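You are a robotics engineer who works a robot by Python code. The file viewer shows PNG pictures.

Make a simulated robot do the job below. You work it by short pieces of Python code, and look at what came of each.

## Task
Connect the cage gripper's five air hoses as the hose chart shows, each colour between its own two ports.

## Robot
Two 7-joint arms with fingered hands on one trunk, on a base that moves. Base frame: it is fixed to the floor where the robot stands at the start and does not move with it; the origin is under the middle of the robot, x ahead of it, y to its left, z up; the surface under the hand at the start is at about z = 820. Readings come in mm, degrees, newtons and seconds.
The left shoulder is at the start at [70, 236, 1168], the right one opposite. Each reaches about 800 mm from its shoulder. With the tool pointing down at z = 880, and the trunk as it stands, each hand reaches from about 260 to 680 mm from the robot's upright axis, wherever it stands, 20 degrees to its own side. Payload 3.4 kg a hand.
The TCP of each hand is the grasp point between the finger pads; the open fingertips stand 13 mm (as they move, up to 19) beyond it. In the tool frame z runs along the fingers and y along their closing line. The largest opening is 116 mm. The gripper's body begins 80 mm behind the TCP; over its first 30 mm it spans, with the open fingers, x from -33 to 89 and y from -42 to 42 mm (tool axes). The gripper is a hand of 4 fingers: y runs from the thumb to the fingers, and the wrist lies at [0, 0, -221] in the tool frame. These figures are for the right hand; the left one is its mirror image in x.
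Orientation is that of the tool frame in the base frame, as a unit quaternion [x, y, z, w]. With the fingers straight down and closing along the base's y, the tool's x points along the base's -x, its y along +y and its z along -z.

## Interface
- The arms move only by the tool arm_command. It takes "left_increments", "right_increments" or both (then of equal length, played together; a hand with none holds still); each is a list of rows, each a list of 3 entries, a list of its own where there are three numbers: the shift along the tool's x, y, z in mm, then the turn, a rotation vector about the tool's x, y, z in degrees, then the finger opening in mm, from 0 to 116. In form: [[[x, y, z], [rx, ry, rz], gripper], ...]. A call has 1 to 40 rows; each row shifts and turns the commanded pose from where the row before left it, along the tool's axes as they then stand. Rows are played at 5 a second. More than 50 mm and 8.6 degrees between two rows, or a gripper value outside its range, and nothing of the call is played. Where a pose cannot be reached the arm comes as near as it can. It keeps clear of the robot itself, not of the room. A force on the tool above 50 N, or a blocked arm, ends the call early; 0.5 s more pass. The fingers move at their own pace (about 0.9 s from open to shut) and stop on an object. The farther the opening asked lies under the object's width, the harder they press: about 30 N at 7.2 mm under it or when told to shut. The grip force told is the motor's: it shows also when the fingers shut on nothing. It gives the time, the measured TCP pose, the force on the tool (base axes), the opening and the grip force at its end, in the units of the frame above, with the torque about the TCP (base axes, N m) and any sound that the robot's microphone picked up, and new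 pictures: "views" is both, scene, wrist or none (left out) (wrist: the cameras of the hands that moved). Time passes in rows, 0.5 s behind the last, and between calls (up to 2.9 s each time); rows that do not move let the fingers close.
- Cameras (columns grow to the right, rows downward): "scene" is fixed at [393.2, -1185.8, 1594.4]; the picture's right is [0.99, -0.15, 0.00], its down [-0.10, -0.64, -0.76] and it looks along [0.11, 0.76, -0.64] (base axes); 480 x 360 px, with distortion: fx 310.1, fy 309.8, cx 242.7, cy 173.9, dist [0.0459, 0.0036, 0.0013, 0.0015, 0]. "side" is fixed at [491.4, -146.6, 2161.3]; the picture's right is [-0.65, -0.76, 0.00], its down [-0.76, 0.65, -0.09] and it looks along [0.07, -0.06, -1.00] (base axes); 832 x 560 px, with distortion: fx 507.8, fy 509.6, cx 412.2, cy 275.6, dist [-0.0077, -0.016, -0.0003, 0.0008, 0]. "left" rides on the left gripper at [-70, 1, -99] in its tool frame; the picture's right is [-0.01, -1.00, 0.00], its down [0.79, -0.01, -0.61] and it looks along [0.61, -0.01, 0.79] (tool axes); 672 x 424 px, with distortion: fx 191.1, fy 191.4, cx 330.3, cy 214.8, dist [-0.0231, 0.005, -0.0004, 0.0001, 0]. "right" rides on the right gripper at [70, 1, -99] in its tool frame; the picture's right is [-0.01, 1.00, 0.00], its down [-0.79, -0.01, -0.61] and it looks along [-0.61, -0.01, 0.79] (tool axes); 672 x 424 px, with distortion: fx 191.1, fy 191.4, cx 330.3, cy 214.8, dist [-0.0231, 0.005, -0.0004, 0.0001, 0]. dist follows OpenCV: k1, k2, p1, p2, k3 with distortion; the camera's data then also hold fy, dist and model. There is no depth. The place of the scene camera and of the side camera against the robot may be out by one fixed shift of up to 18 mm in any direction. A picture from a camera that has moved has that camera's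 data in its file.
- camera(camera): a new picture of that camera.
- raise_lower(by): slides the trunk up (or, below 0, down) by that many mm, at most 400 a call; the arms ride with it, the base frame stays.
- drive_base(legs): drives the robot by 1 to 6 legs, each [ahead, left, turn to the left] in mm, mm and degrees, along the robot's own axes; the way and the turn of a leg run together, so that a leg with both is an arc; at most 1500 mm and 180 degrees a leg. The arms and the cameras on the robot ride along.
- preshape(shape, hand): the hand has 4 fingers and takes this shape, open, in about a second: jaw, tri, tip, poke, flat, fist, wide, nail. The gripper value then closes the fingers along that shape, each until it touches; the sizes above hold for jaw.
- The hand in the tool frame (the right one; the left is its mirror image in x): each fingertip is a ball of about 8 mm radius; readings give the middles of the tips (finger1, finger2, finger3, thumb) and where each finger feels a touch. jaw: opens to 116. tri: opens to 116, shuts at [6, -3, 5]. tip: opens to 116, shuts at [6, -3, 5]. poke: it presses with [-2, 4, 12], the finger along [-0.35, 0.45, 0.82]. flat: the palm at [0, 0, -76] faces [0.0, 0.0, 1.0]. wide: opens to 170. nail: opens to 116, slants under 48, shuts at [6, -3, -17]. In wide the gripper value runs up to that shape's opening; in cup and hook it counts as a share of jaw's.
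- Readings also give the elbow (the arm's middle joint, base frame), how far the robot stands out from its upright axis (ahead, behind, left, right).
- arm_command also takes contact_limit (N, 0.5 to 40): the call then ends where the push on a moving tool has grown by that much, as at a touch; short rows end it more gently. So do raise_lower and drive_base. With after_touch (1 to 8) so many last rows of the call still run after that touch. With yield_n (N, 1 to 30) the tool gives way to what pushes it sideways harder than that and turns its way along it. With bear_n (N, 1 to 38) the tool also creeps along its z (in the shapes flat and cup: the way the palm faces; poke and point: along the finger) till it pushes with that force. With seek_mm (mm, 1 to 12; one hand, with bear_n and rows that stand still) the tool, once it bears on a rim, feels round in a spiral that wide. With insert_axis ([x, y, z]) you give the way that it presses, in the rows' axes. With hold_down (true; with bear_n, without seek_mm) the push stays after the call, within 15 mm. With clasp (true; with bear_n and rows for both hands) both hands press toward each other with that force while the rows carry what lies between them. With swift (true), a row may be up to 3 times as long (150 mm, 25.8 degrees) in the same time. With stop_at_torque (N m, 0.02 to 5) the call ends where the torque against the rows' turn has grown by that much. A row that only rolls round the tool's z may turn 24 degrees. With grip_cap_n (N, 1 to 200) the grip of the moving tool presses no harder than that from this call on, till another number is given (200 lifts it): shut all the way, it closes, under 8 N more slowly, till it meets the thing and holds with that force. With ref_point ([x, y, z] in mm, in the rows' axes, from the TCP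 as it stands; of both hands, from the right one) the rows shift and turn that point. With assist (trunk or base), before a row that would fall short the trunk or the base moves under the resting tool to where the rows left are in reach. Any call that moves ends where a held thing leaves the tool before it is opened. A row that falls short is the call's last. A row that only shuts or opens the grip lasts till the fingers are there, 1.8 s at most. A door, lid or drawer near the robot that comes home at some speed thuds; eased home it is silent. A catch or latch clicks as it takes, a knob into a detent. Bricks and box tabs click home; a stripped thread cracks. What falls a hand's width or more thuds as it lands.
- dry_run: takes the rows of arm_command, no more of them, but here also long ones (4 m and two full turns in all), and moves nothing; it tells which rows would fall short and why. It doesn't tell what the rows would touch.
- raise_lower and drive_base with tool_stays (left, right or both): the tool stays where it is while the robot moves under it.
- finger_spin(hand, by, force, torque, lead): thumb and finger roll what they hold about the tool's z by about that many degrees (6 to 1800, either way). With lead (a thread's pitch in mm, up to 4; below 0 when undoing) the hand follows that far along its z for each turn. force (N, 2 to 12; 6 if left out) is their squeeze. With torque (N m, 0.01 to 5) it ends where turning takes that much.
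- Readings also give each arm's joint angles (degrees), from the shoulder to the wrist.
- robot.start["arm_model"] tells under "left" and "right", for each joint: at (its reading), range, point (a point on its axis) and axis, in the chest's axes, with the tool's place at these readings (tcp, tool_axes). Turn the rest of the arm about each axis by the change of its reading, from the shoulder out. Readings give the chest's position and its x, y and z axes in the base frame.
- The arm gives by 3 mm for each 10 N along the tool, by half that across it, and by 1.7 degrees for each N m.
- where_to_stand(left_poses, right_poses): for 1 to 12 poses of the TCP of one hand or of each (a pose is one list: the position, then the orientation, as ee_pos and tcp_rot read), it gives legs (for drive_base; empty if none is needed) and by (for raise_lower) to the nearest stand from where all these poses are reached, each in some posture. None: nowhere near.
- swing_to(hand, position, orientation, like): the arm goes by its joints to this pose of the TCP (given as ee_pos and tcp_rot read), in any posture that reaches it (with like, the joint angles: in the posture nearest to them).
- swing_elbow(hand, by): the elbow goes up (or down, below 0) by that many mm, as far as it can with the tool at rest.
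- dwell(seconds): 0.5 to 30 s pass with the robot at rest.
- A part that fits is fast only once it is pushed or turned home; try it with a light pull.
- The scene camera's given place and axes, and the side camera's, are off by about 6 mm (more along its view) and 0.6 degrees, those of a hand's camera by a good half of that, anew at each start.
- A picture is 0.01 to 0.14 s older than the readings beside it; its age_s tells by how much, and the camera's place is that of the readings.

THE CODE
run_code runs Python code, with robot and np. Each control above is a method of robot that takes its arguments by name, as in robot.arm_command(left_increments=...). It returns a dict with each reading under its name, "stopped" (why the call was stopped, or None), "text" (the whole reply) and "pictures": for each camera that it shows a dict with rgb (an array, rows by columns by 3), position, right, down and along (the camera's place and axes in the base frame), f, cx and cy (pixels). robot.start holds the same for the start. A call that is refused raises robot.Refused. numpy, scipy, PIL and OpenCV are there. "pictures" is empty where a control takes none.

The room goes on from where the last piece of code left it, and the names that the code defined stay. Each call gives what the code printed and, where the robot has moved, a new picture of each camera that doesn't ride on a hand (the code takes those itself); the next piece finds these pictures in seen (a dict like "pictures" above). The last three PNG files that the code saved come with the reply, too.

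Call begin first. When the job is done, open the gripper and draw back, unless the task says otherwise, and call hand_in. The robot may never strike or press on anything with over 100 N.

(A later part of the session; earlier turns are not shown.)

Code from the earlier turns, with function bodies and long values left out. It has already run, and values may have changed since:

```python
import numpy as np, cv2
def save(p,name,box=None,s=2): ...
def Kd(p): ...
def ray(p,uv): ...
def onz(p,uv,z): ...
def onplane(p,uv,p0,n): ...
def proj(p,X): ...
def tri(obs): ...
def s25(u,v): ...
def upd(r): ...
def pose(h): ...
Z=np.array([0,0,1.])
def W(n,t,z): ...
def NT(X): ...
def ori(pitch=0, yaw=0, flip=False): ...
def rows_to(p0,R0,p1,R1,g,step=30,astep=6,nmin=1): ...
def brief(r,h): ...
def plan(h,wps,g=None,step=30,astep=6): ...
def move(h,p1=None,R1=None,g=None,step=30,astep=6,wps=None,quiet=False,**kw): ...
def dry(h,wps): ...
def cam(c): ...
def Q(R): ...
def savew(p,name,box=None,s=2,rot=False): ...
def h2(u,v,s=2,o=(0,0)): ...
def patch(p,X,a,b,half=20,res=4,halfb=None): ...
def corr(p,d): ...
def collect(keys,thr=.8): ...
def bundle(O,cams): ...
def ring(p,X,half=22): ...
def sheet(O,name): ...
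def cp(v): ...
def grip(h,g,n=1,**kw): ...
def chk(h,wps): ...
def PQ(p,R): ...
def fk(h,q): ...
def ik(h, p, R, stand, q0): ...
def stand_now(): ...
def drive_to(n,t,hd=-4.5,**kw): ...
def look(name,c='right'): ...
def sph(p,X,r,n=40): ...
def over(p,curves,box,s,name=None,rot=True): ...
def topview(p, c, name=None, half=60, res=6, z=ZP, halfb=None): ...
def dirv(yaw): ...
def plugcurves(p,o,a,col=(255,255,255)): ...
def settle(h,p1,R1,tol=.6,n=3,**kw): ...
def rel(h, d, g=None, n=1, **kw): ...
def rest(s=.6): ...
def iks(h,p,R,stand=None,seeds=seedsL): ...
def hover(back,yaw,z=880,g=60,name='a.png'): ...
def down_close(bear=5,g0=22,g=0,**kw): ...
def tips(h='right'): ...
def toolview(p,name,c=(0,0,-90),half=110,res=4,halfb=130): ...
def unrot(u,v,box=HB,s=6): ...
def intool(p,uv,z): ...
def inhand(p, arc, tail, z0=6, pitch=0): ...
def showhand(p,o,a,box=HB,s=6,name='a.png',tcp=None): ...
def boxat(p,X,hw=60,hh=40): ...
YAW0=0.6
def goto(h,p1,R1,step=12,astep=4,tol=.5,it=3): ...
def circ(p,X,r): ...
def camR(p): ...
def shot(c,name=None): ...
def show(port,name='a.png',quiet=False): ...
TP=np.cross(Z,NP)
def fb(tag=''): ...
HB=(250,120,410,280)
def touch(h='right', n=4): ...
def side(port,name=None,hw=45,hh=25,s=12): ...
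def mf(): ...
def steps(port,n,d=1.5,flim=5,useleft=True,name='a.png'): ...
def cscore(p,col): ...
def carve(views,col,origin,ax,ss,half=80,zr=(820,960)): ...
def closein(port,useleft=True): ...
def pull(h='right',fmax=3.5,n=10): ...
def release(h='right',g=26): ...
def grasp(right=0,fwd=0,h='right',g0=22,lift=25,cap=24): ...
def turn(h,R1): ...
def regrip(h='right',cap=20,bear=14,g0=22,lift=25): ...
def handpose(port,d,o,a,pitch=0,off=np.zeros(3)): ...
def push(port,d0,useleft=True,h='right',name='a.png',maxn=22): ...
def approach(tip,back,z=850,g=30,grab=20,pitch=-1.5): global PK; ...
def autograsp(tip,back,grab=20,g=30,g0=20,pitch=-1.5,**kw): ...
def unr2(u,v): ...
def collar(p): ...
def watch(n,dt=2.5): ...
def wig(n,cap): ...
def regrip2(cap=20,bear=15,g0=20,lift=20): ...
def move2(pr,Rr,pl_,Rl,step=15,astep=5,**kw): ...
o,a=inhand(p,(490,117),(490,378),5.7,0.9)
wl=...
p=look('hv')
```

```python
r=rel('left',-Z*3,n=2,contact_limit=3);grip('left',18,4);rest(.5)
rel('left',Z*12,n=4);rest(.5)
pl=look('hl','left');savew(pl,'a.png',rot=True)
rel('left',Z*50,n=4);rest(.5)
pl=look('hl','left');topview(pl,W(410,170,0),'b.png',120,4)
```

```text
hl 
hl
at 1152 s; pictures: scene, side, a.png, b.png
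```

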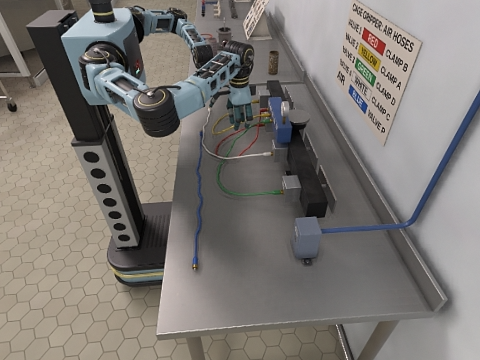

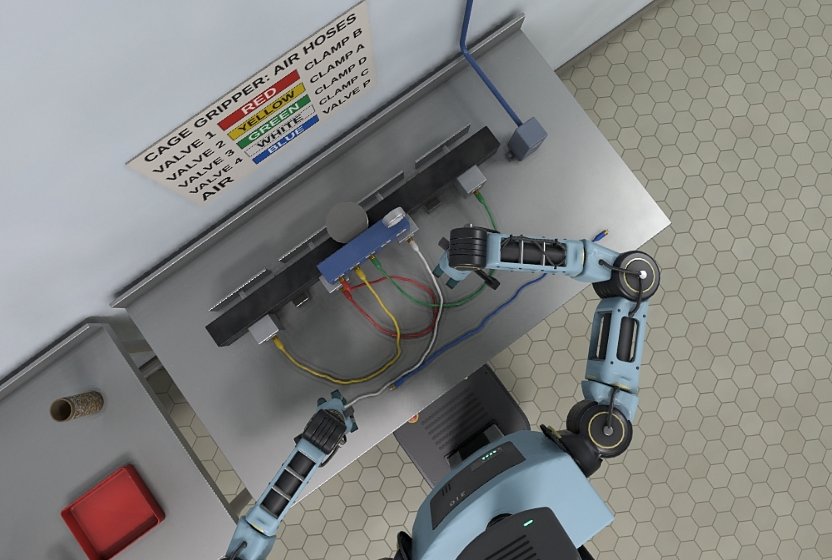

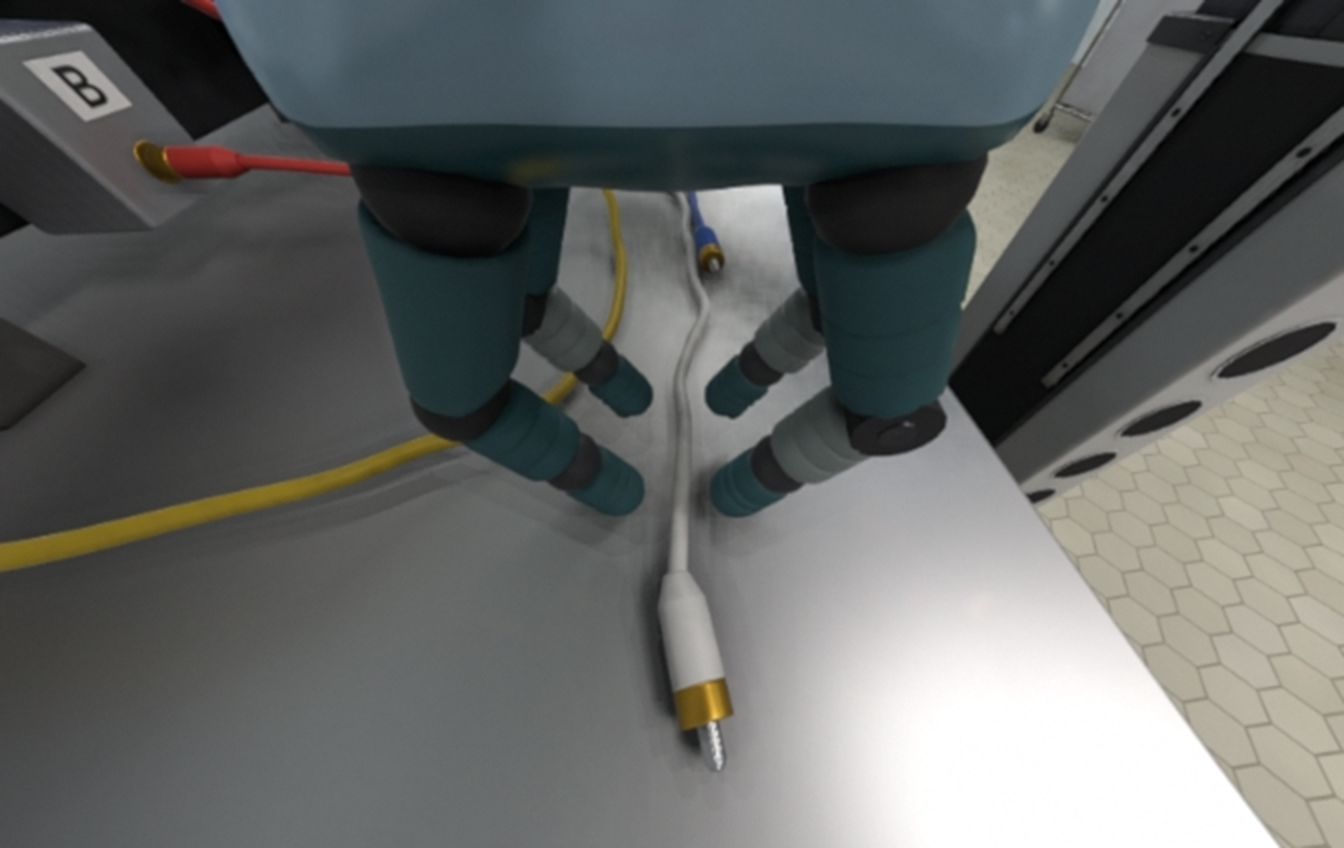

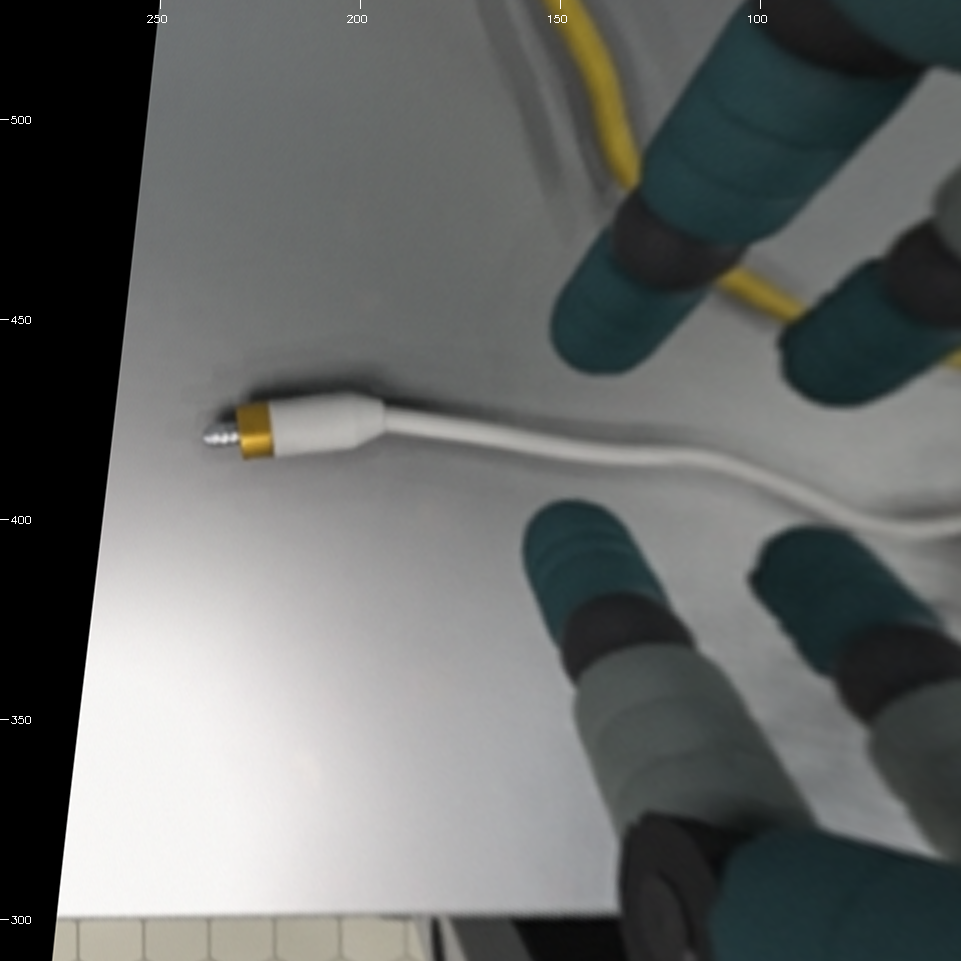

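```python
move('left',wps=[(W(440,190,1000),ori(0,-85,True)),(W(450,330,1100),ori(20,-60,True))],g=60,quiet=True)
drive_to(70,135)
wr=[(W(470,50,1040),ori(0,60)),(W(425,190,980),ori(0,90)),(W(425,190,892),ori(0,90))]
if chk('right',wr):
    move('right',wps=wr,g=50,step=25);rest();p=look('hv');topview(p,W(425,205,0),'a.png',60,7)
```

```text
base [ 71.9 134.4   0. ] -4.4 None
right t=1162 NT [425.6 192.1 889.9] F [0.4 0.  0. ] gap 49.2 gf 0.0 stop None J [ 73   9 -94  99  72 -86 -89]
    err 3.0 mm 0.3 deg
hv
at 1162 s; pictures: scene, side, a.png
```

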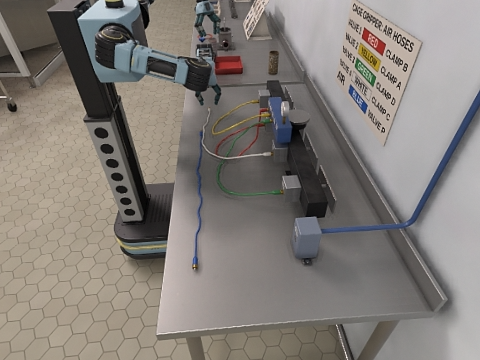

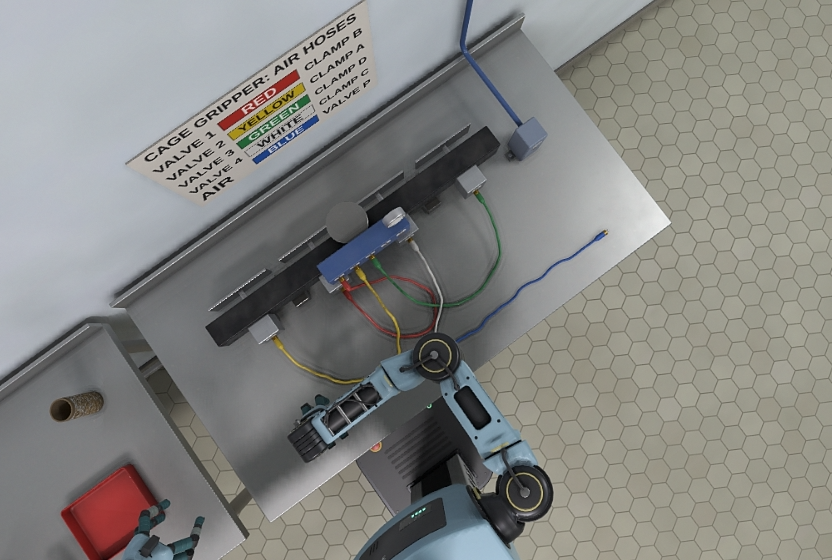

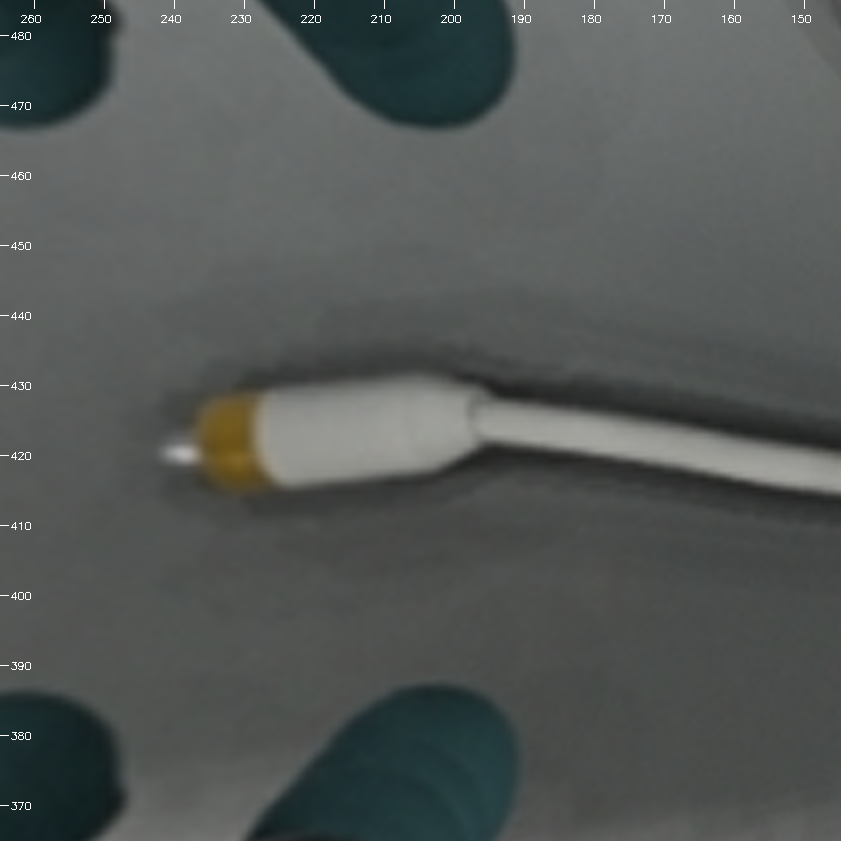

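```python
def lineup(tail,yaw,g=30,back=4.5,pitch=-2.2):
    c=W(tail[0],tail[1],850)-dirv(yaw)*back
    move('right',c,ori(pitch,yaw),g=g,step=15,quiet=True);rest(.5)
    p=look('g2');over(p,[],HB,6,'a.png')
    r=rel('right',-Z*14,n=5,contact_limit=3);brief(r,'right')
    r=grip('right',g,4,bear_n=4)
    for gg in np.arange(g-7,8,-6.5): grip('right',float(gg),2,bear_n=4,grip_cap_n=8)
    r=grip('right',0,5,bear_n=4,grip_cap_n=8);brief(r,'right')
    r=grip('right',20,4);rest(.5)
    p=look('g2');over(p,[],HB,6,'b.png');return p
p=lineup((425.3,196),89)
```

```text
g2 
right t=1166 NT [425.8 189.7 836.1] F [ 0.  -0.3  0.2] gap 29.0 gf 0.0 stop None J [ 68   6 -99  92  68 -82 -90]
right t=1173 NT [426.3 188.9 833.4] F [ 0.5 -0.8  4.3] gap 11.8 gf 8.3 stop None J [ 68   6 -99  92  68 -82 -90]
   > right_touch: [-, [-17.9, 8.3, 5.4], [-20.2, -7.3, 4.8], -]
g2
at 1177 s; pictures: scene, side, a.png, b.png
```

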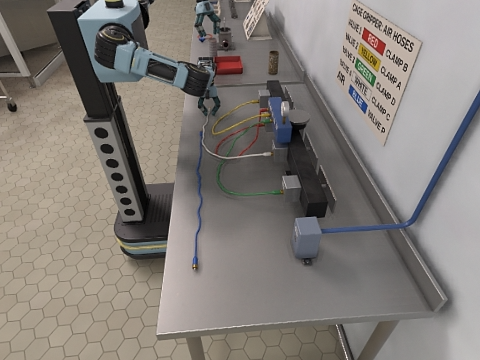

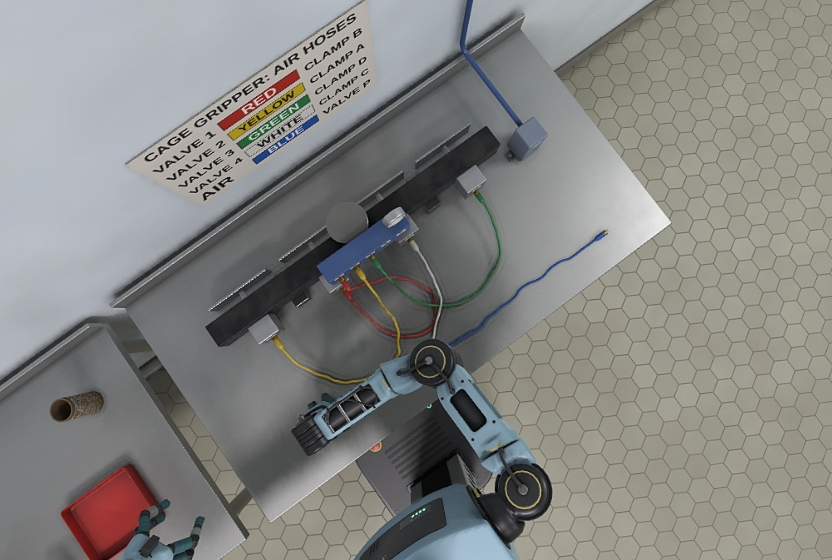

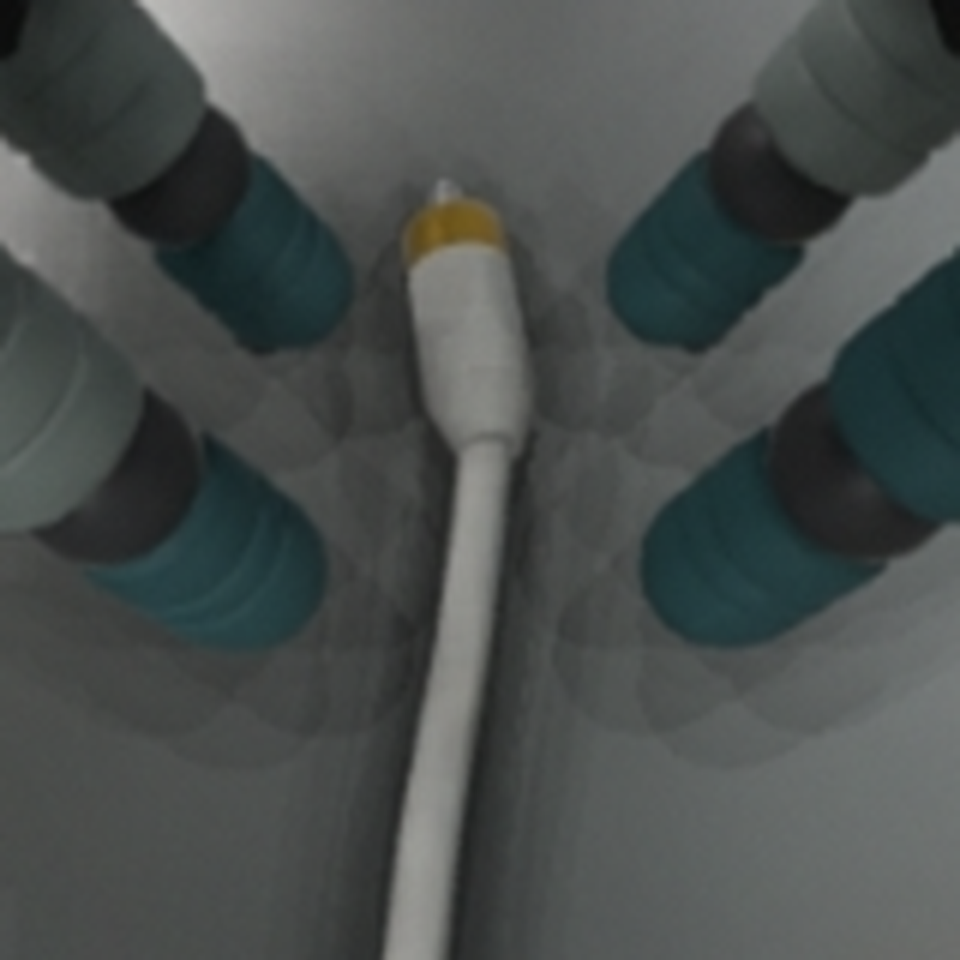

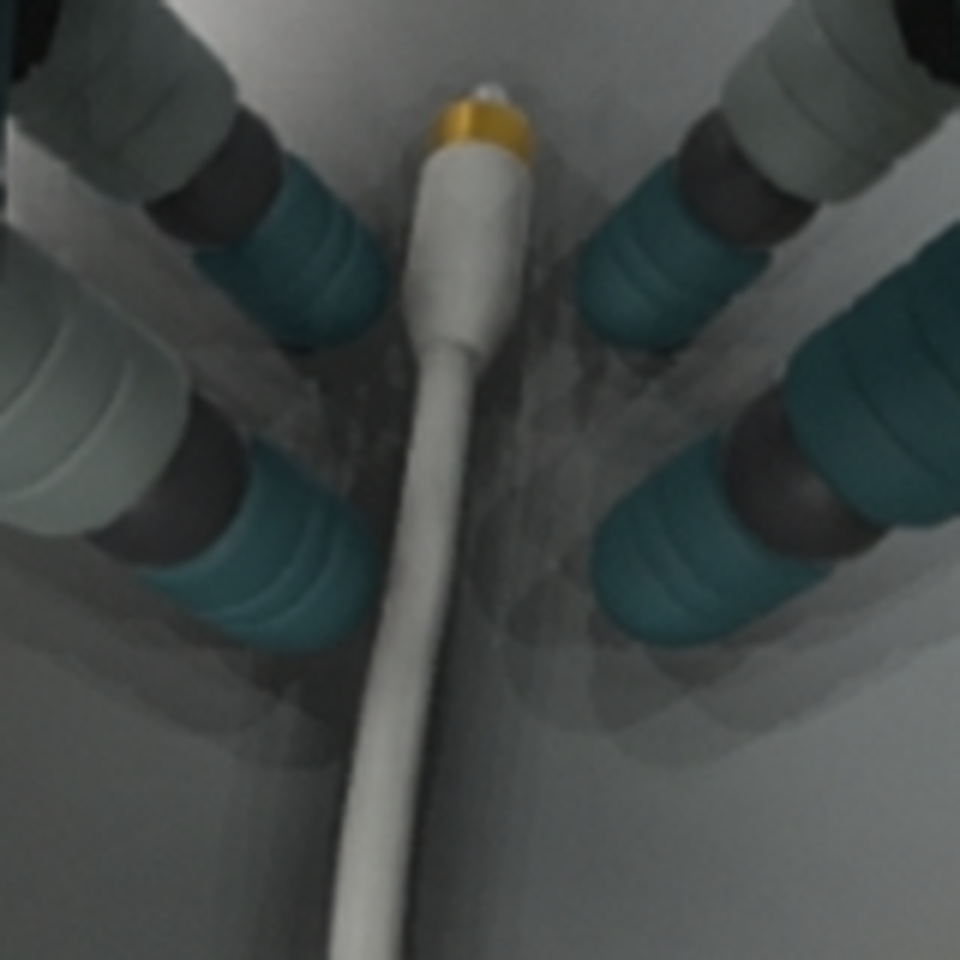

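```python
rel('right',Z*3+dirv(89)*3.5+dirv(179)*4.0,n=2);turn('right',ori(-2.5,81.5));rest(.5)
p=look('g2');over(p,[],HB,6,'a.png')
p=regrip2(lift=20)
```

```text
g2 
right t=1181 NT [420.6 194.2 833.8] F [ 0.1 -4.3 16.5] gap 20.2 gf 0.1 stop None J [ 67   6 -98  92  66 -83 -82]
   > right_touch: [-, [-22.8, 18.8, 13.5], [-22.7, -20.2, 14.4], -]
right t=1182 NT [421.7 193.1 834.1] F [ 0.5 -0.7 15.8] gap 10.4 gf 13.5 stop None J [ 67   6 -98  92  66 -82 -82]
   > right_touch: [-, [-20.3, 7.9, 7.1], [-20.2, -9.2, 7.9], -]
   tips [[19.1, 7.0, 4.0], [-18.4, 10.7, 4.0], [-18.4, -11.9, 4.1], [18.4, -9.2, 3.4]] touch ['right_touch: [-, [-20.3, 7.9, 7.1], [-20.2, -9.2, 7.9], -]']
right t=1184 NT [421.6 193.1 833.9] F [ 1.1 -0.7 14.1] gap 10.4 gf 20.2 stop None J [ 67   6 -98  92  66 -82 -82]
   > right_touch: [-, [-20.8, 7.9, 5.9], [-19.6, -9.1, 6.7], -]
   tips [[19.3, 6.0, 1.9], [-19.4, 11.4, 3.2], [-18.4, -11.9, 4.1], [18.4, -9.2, 3.4]] touch ['right_touch: [-, [-20.8, 7.9, 5.9], [-19.6, -9.1, 6.7], -]']
z0 at front tips 6.1 pitch -1.5
   tips [[19.3, 6.0, 1.9], [-19.4, 11.4, 3.2], [-18.4, -11.9, 4.1], [18.4, -9.2, 3.4]] touch ['right_touch: [-, [-19.2, 5.5, 4.0], [-18.2, -6.9, 3.3], -]']
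g5 
(array([479.9, 141.3]), np.float64(3099.230419106935))
at 1185 s; pictures: scene, side, a.png, b.png
```

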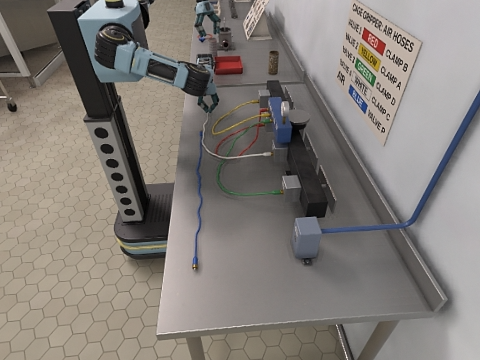

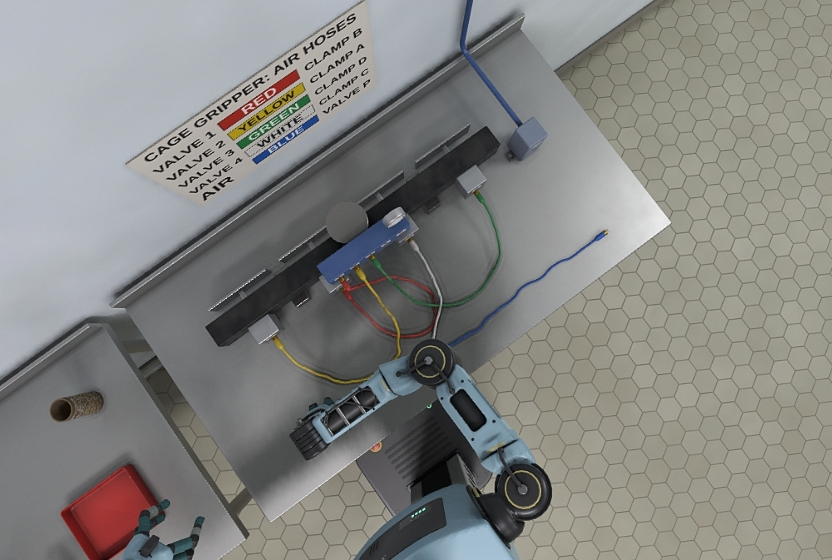

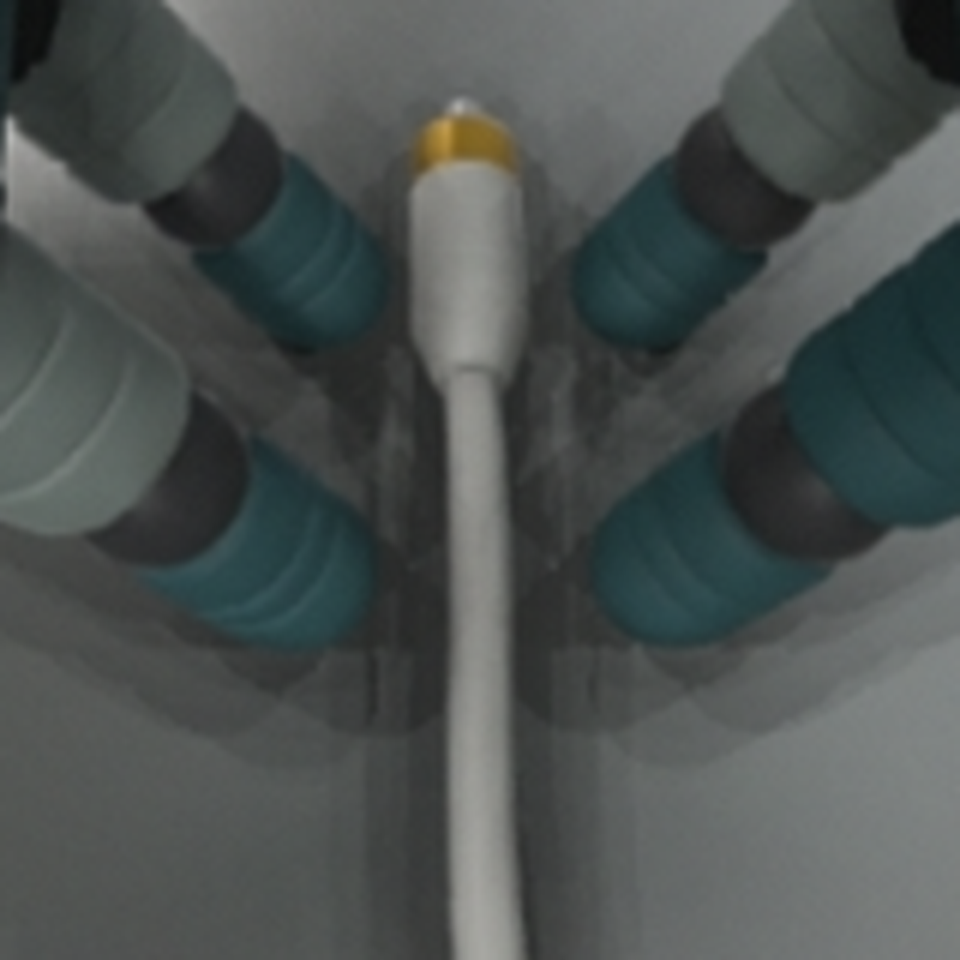

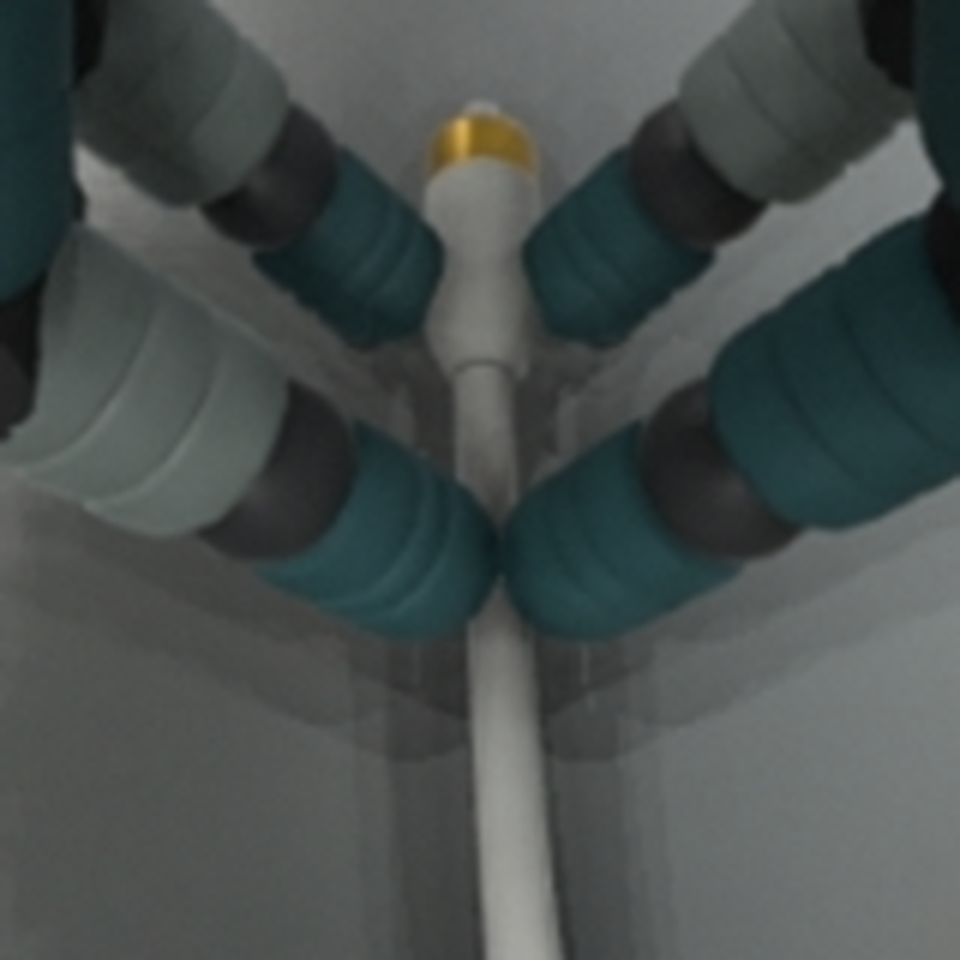

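```python
o,a=inhand(p,(483,112),(484,372),5.6,1.3);CURP='4'
w=[(W(435,170,930),ori(-1.5,76)),(W(490,70,1000),ori(-1.5,48)),(W(550,-50,1005),ori(-1.5,20)),(W(578,-150,995),ori(-1.5,3)),handpose('4',45,o,a,0)]
if chk('right',w):
    move('right',wps=w,step=20,astep=6)
    p=look('g5');over(p,[],HB,6,'b.png');print(collar(p));e=show('4','a.png');tips()
```

```text
front [-42.6  -0.1   5.2] tail [-7.6  0.1  6. ] len 35.0 yaw -0.3
right t=1191 NT [ 587.1 -164.5  960.2] F [ 0.5  0.  -0.2] gap 10.3 gf 19.9 stop None J [ 74  54 -75  88  82 -92 -58]
   > right_touch: [-, [-18.3, 5.9, 4.5], [-18.9, -6.9, 5.0], -]
    err 3.1 mm 0.2 deg
g5 4(-0.1,0.6) P(-0.1,0.7)
(array([483.4, 145.7]), np.float64(2683.2038401219997))
cur 4(-0.1,0.6) P(-0.1,0.8)
pin tip - ring [-36.7  -1.1  -2.6] score 0.96 yaw 0.6 pitch -0.0
   tips [[19.3, 6.0, 1.9], [-19.4, 11.4, 3.2], [-18.4, -11.9, 4.1], [18.4, -8.6, 3.2]] touch ['right_touch: [-, [-18.3, 5.9, 4.5], [-18.9, -6.9, 5.0], -]']
at 1191 s; pictures: scene, side, b.png, a.png
```

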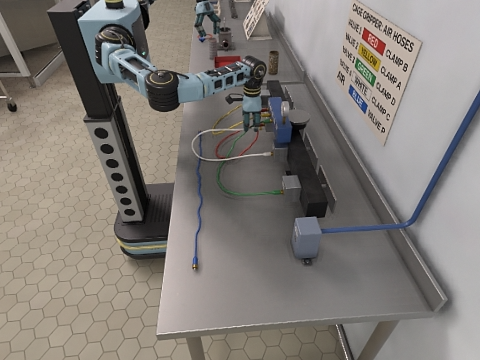

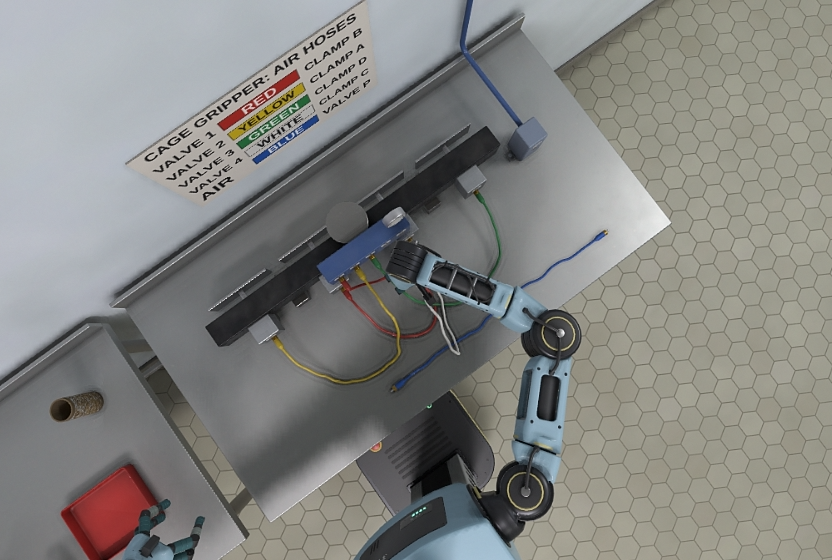

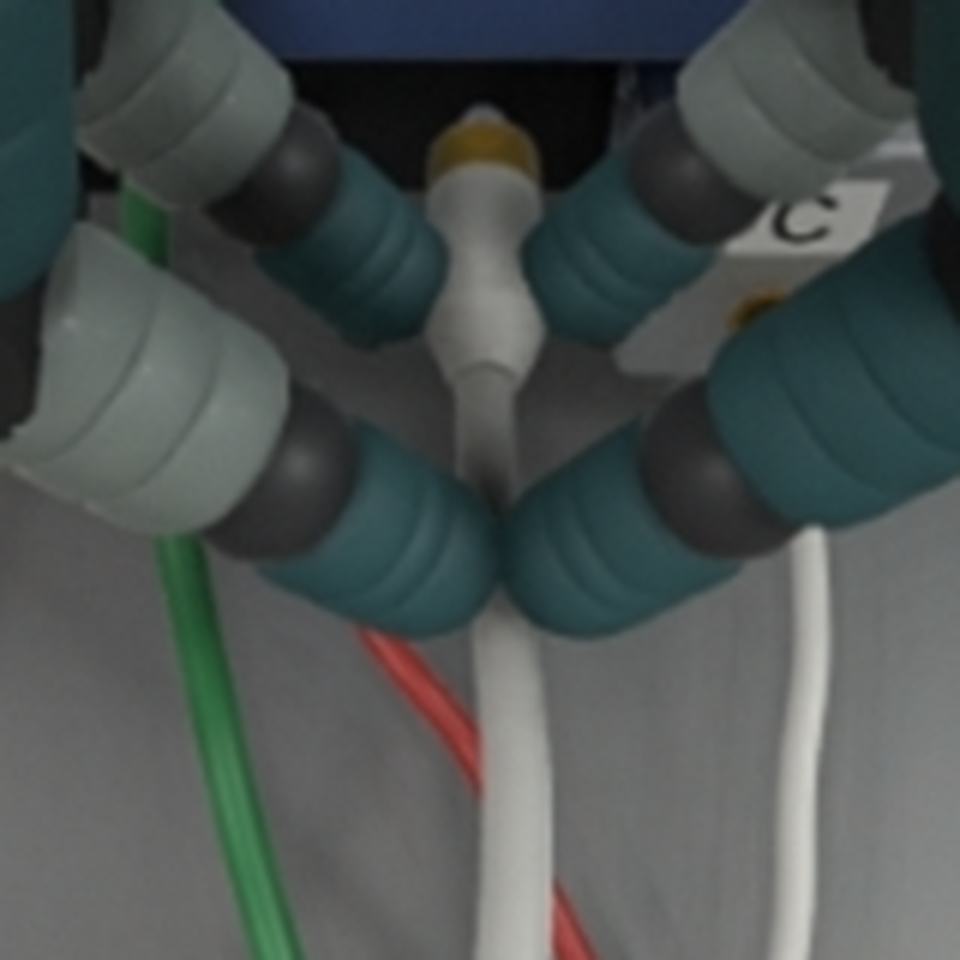

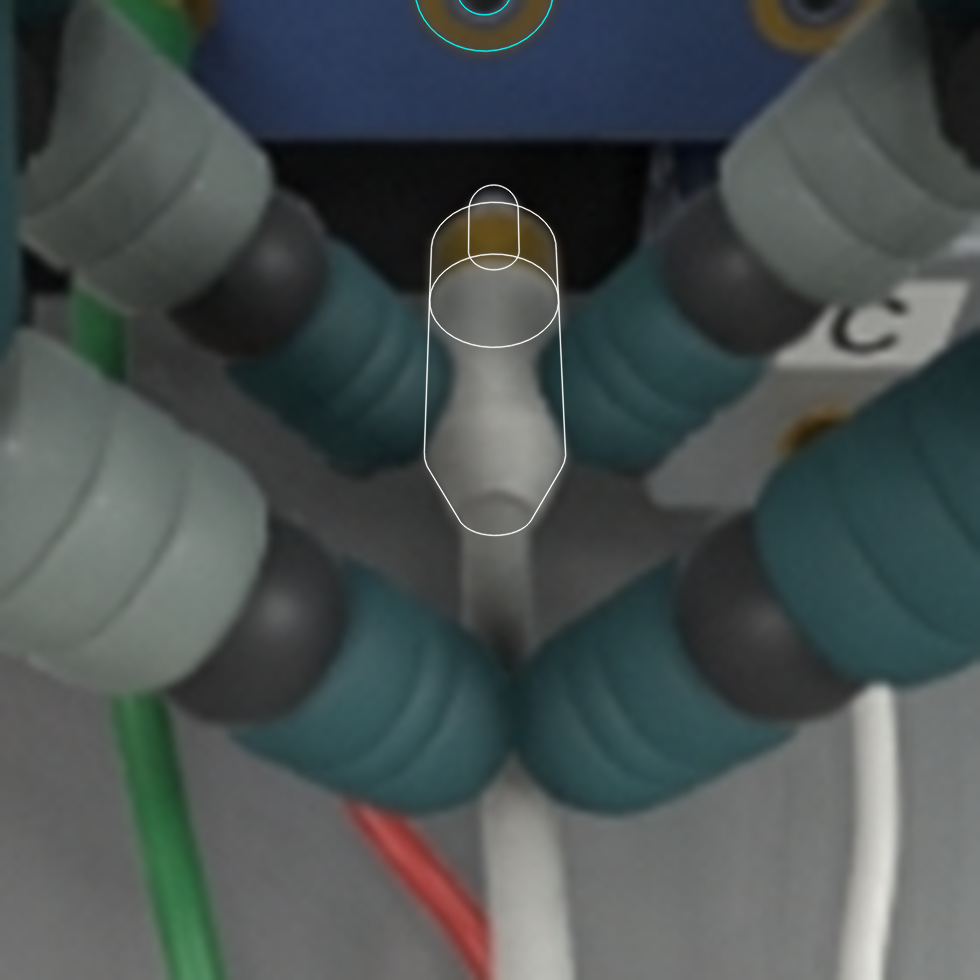

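```python
o,a=inhand(p,(485,117),(485,374),6.1,0.8)
turn('right',ori(-0.5,YAW0+0.1))
e=closein('4',useleft=False)
```

```text
front [-42.4  -0.4   5.8] tail [-7.6 -0.1  6.4] len 34.8 yaw -0.6
cur 4(0.1,0.3) P(-0.1,0.5)
pin tip - ring [-37.5  -0.9  -1.5] score 0.96 yaw 0.3 pitch 0.4
cur 4(0.7,0.5)
pin tip - ring [-20.3   0.1  -1.2] score 0.97 yaw 0.4 pitch 0.4
cur 4(0.7,-1.3)
pin tip - ring [-15.1   0.3   0.9] score 0.95 yaw 0.4 pitch 0.4
F [ 0.   0.3 -0.3]
cur 4(-0.5,0.0)
pin tip - ring [-4.1 -0.5 -0. ] score 0.81 yaw 0.3 pitch 0.4
at 1198 s; pictures: scene, side, a.png
```

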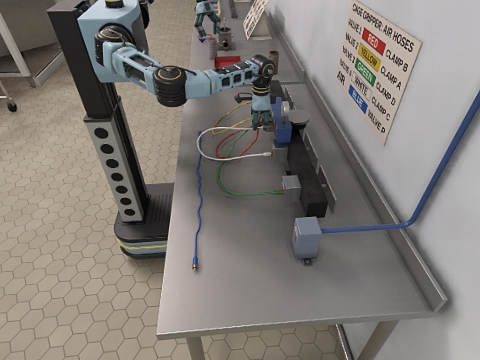

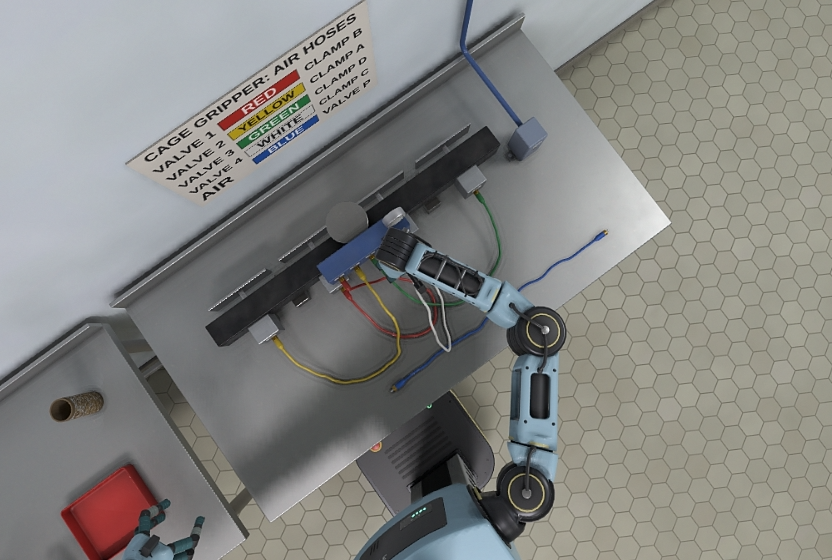

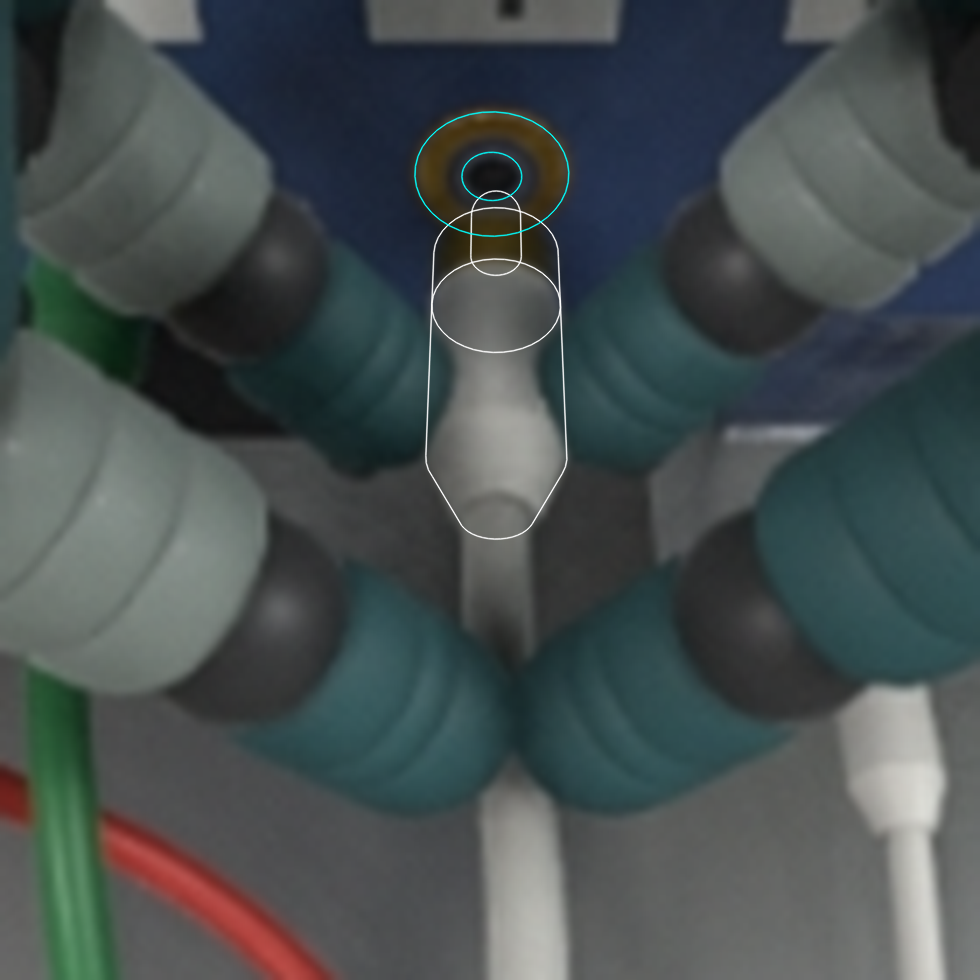

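```python
rel('right',TP*0.4,n=1)
snap,d,F=push('4',-5.0)
```

```text
-3.0 [-0.3  0.6 -0.4] Tq [-0.03, 0.01, -0.01] same 0.99 []
-1.0 [ 0.1  0.  -0. ] Tq [-0.01, 0.01, 0.01] same 0.99 []
0.3 [-0.8 -0.7 -0.1] Tq [-0.05, -0.03, -0.04] same 0.99 []
1.6 [-2.2 -0.5  0.1] Tq [0.0, 0.0, -0.06] same 0.99 []
2.9 [-3.8 -0.9  0.3] Tq [-0.0, 0.01, -0.06] same 0.99 []
4.2 [-5.  -1.2 -0.2] Tq [-0.02, 0.05, -0.05] same 0.99 []
5.5 [-6.4 -0.6  0.9] Tq [-0.01, 0.04, -0.03] same 0.99 []
6.8 [-8.  -1.   0.5] Tq [-0.01, 0.02, -0.05] same 0.99 []
8.1 [-9.4 -0.9  0.5] Tq [-0.05, 0.05, -0.07] same 0.98 []
9.4 [-11.6  -0.7   0.8] Tq [0.04, 0.05, -0.06] same 0.99 []
10.7 [-8.5 -1.   0.6] Tq [0.01, -0.01, -0.07] same 0.99 ['heard: snap']
12.0 [-8.6 -0.4 -0.1] Tq [-0.0, 0.03, -0.06] same 0.98 []
13.3 [-12.6  -2.    1.9] Tq [-0.01, 0.04, -0.1] same 0.98 []
   tips [[19.3, 6.0, 1.9], [-19.4, 11.4, 3.2], [-18.4, -11.9, 4.1], [18.4, -8.6, 3.2]] touch ['right_touch: [-, [-18.2, 5.7, 4.6], [-18.7, -7.1, 4.1], -]']
at 1213 s; pictures: scene, side, a.png
```

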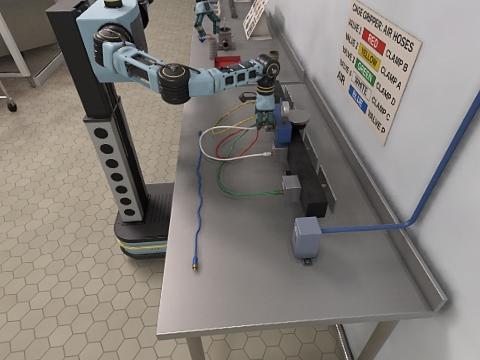

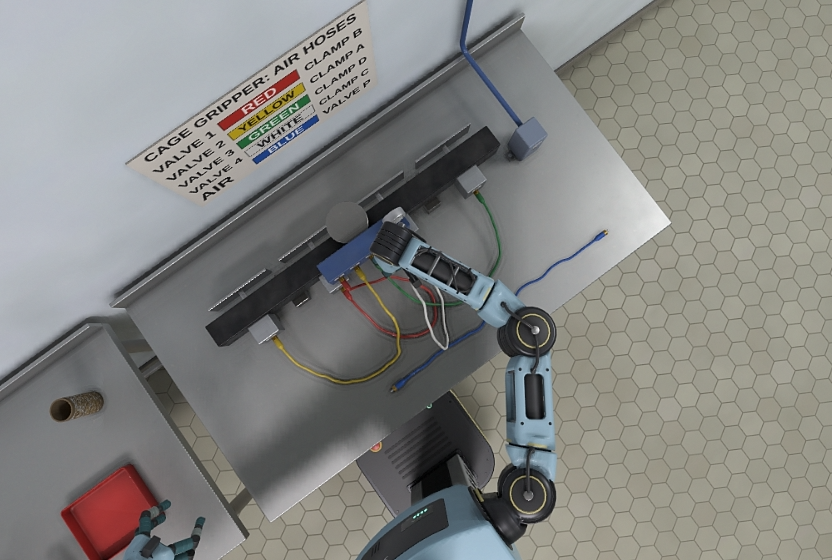

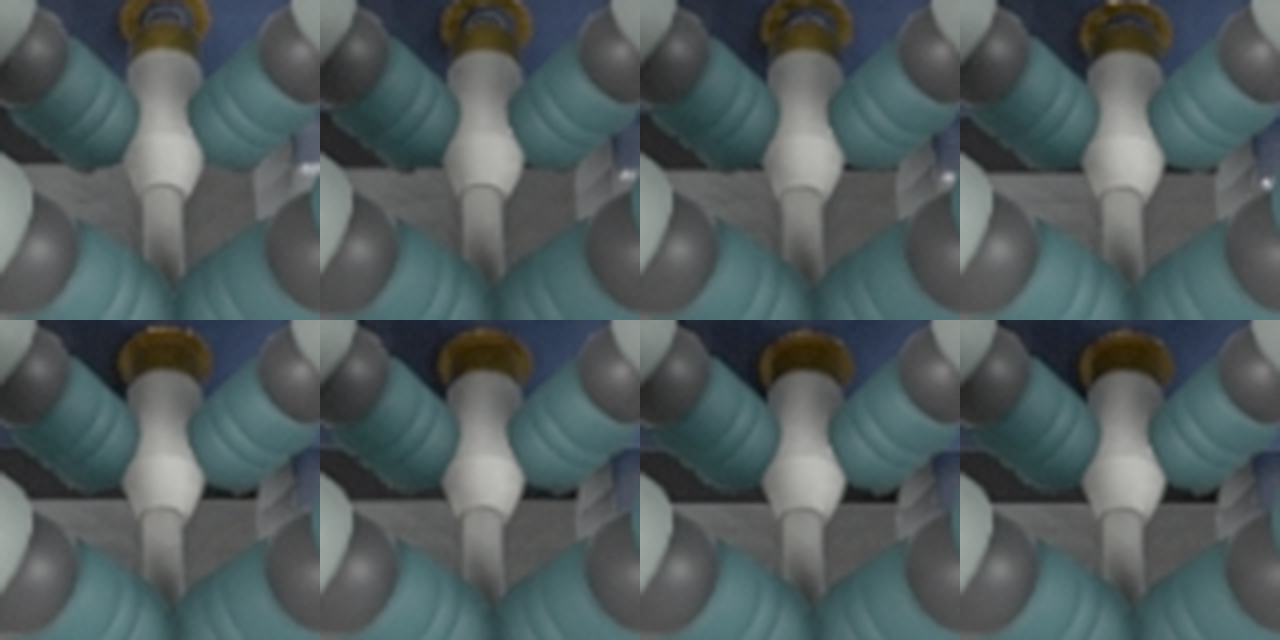

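```python
F=pull(n=7)
release(g=20)
move('right',wps=[(W(600,-163,1040),ori(0,0)),(W(520,-200,1060),ori(0,0))],quiet=True);grip('right',70,3);rest()
p=look('hv');savew(p,'a.png',rot=True)
```

```text
pull [-7.8 -1.5  0.8]; pull [-2.3 -1.2  1.3]; pull [ 1.4 -2.3  1.6]; pull [ 2.4 -1.8  0. ]; pull [ 4.6 -1.7  0.6]; 
released F [ 0.4  0.3 -1. ]
None
hv P(-0.4,-0.6)
at 1225 s; pictures: scene, side, a.png
```

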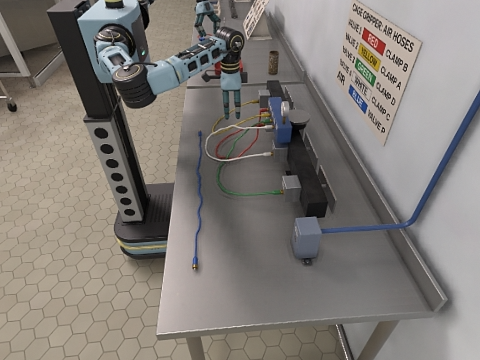

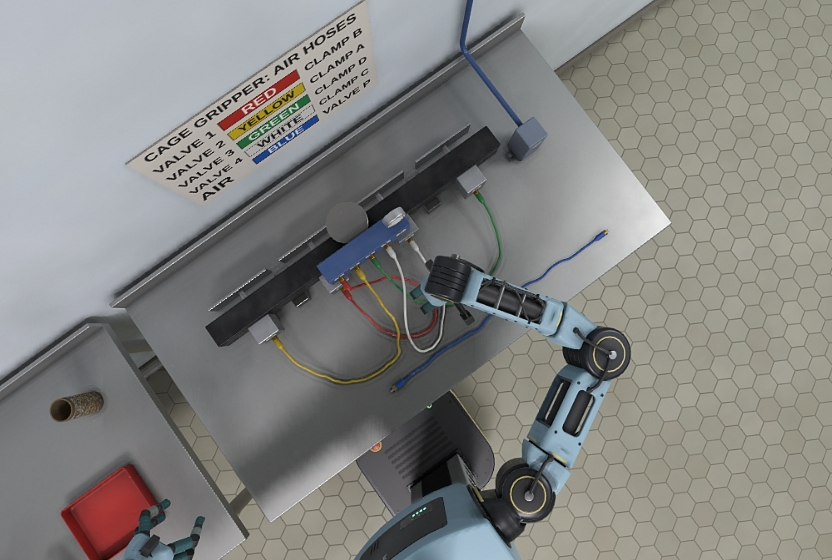

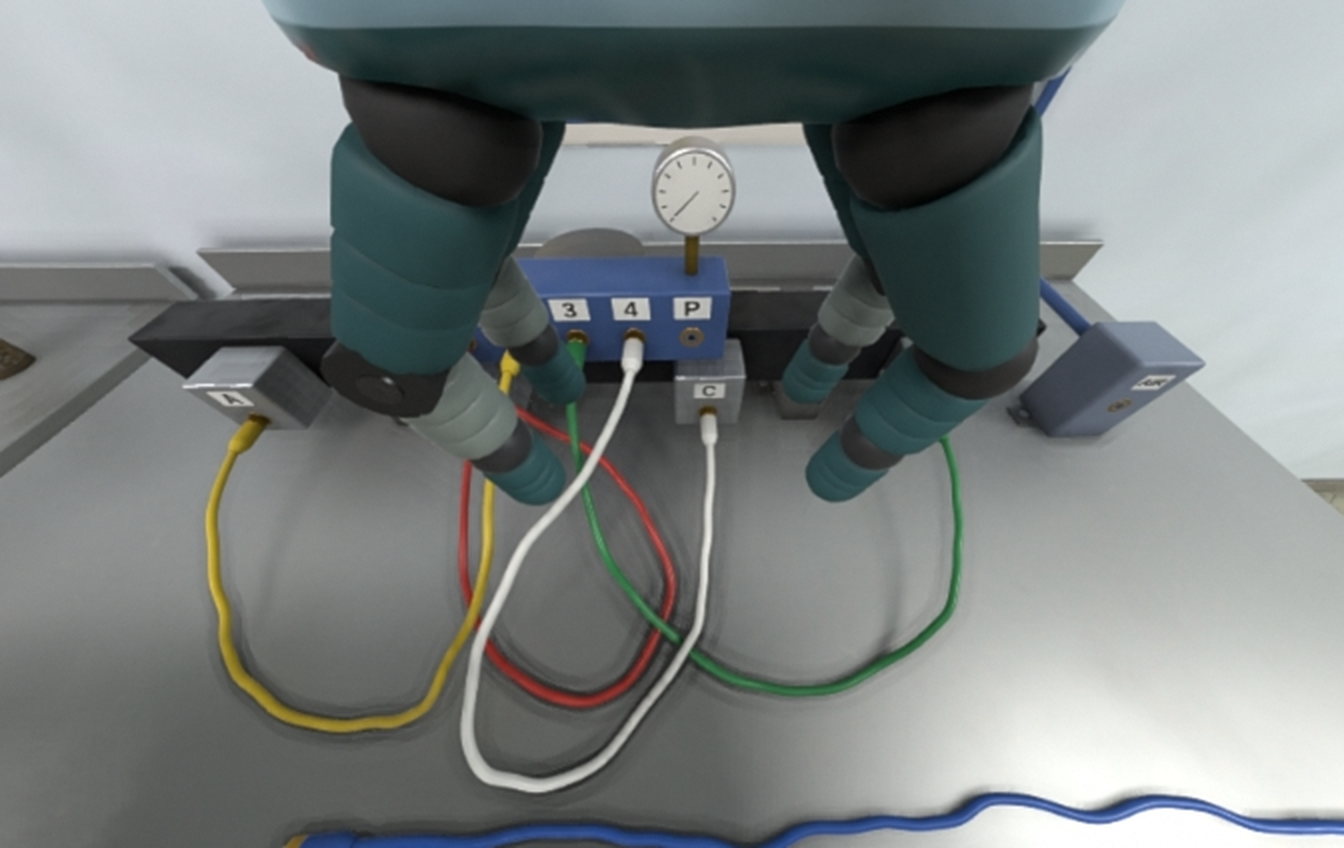

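```python
p1=p
move('right',W(590,-330,1010),ori(0,40),quiet=True);rest()
p2=look('hv');savew(p2,'a.png',rot=True)
```

```text
hv P(1.2,-2.4)
at 1228 s; pictures: scene, side, a.png
```

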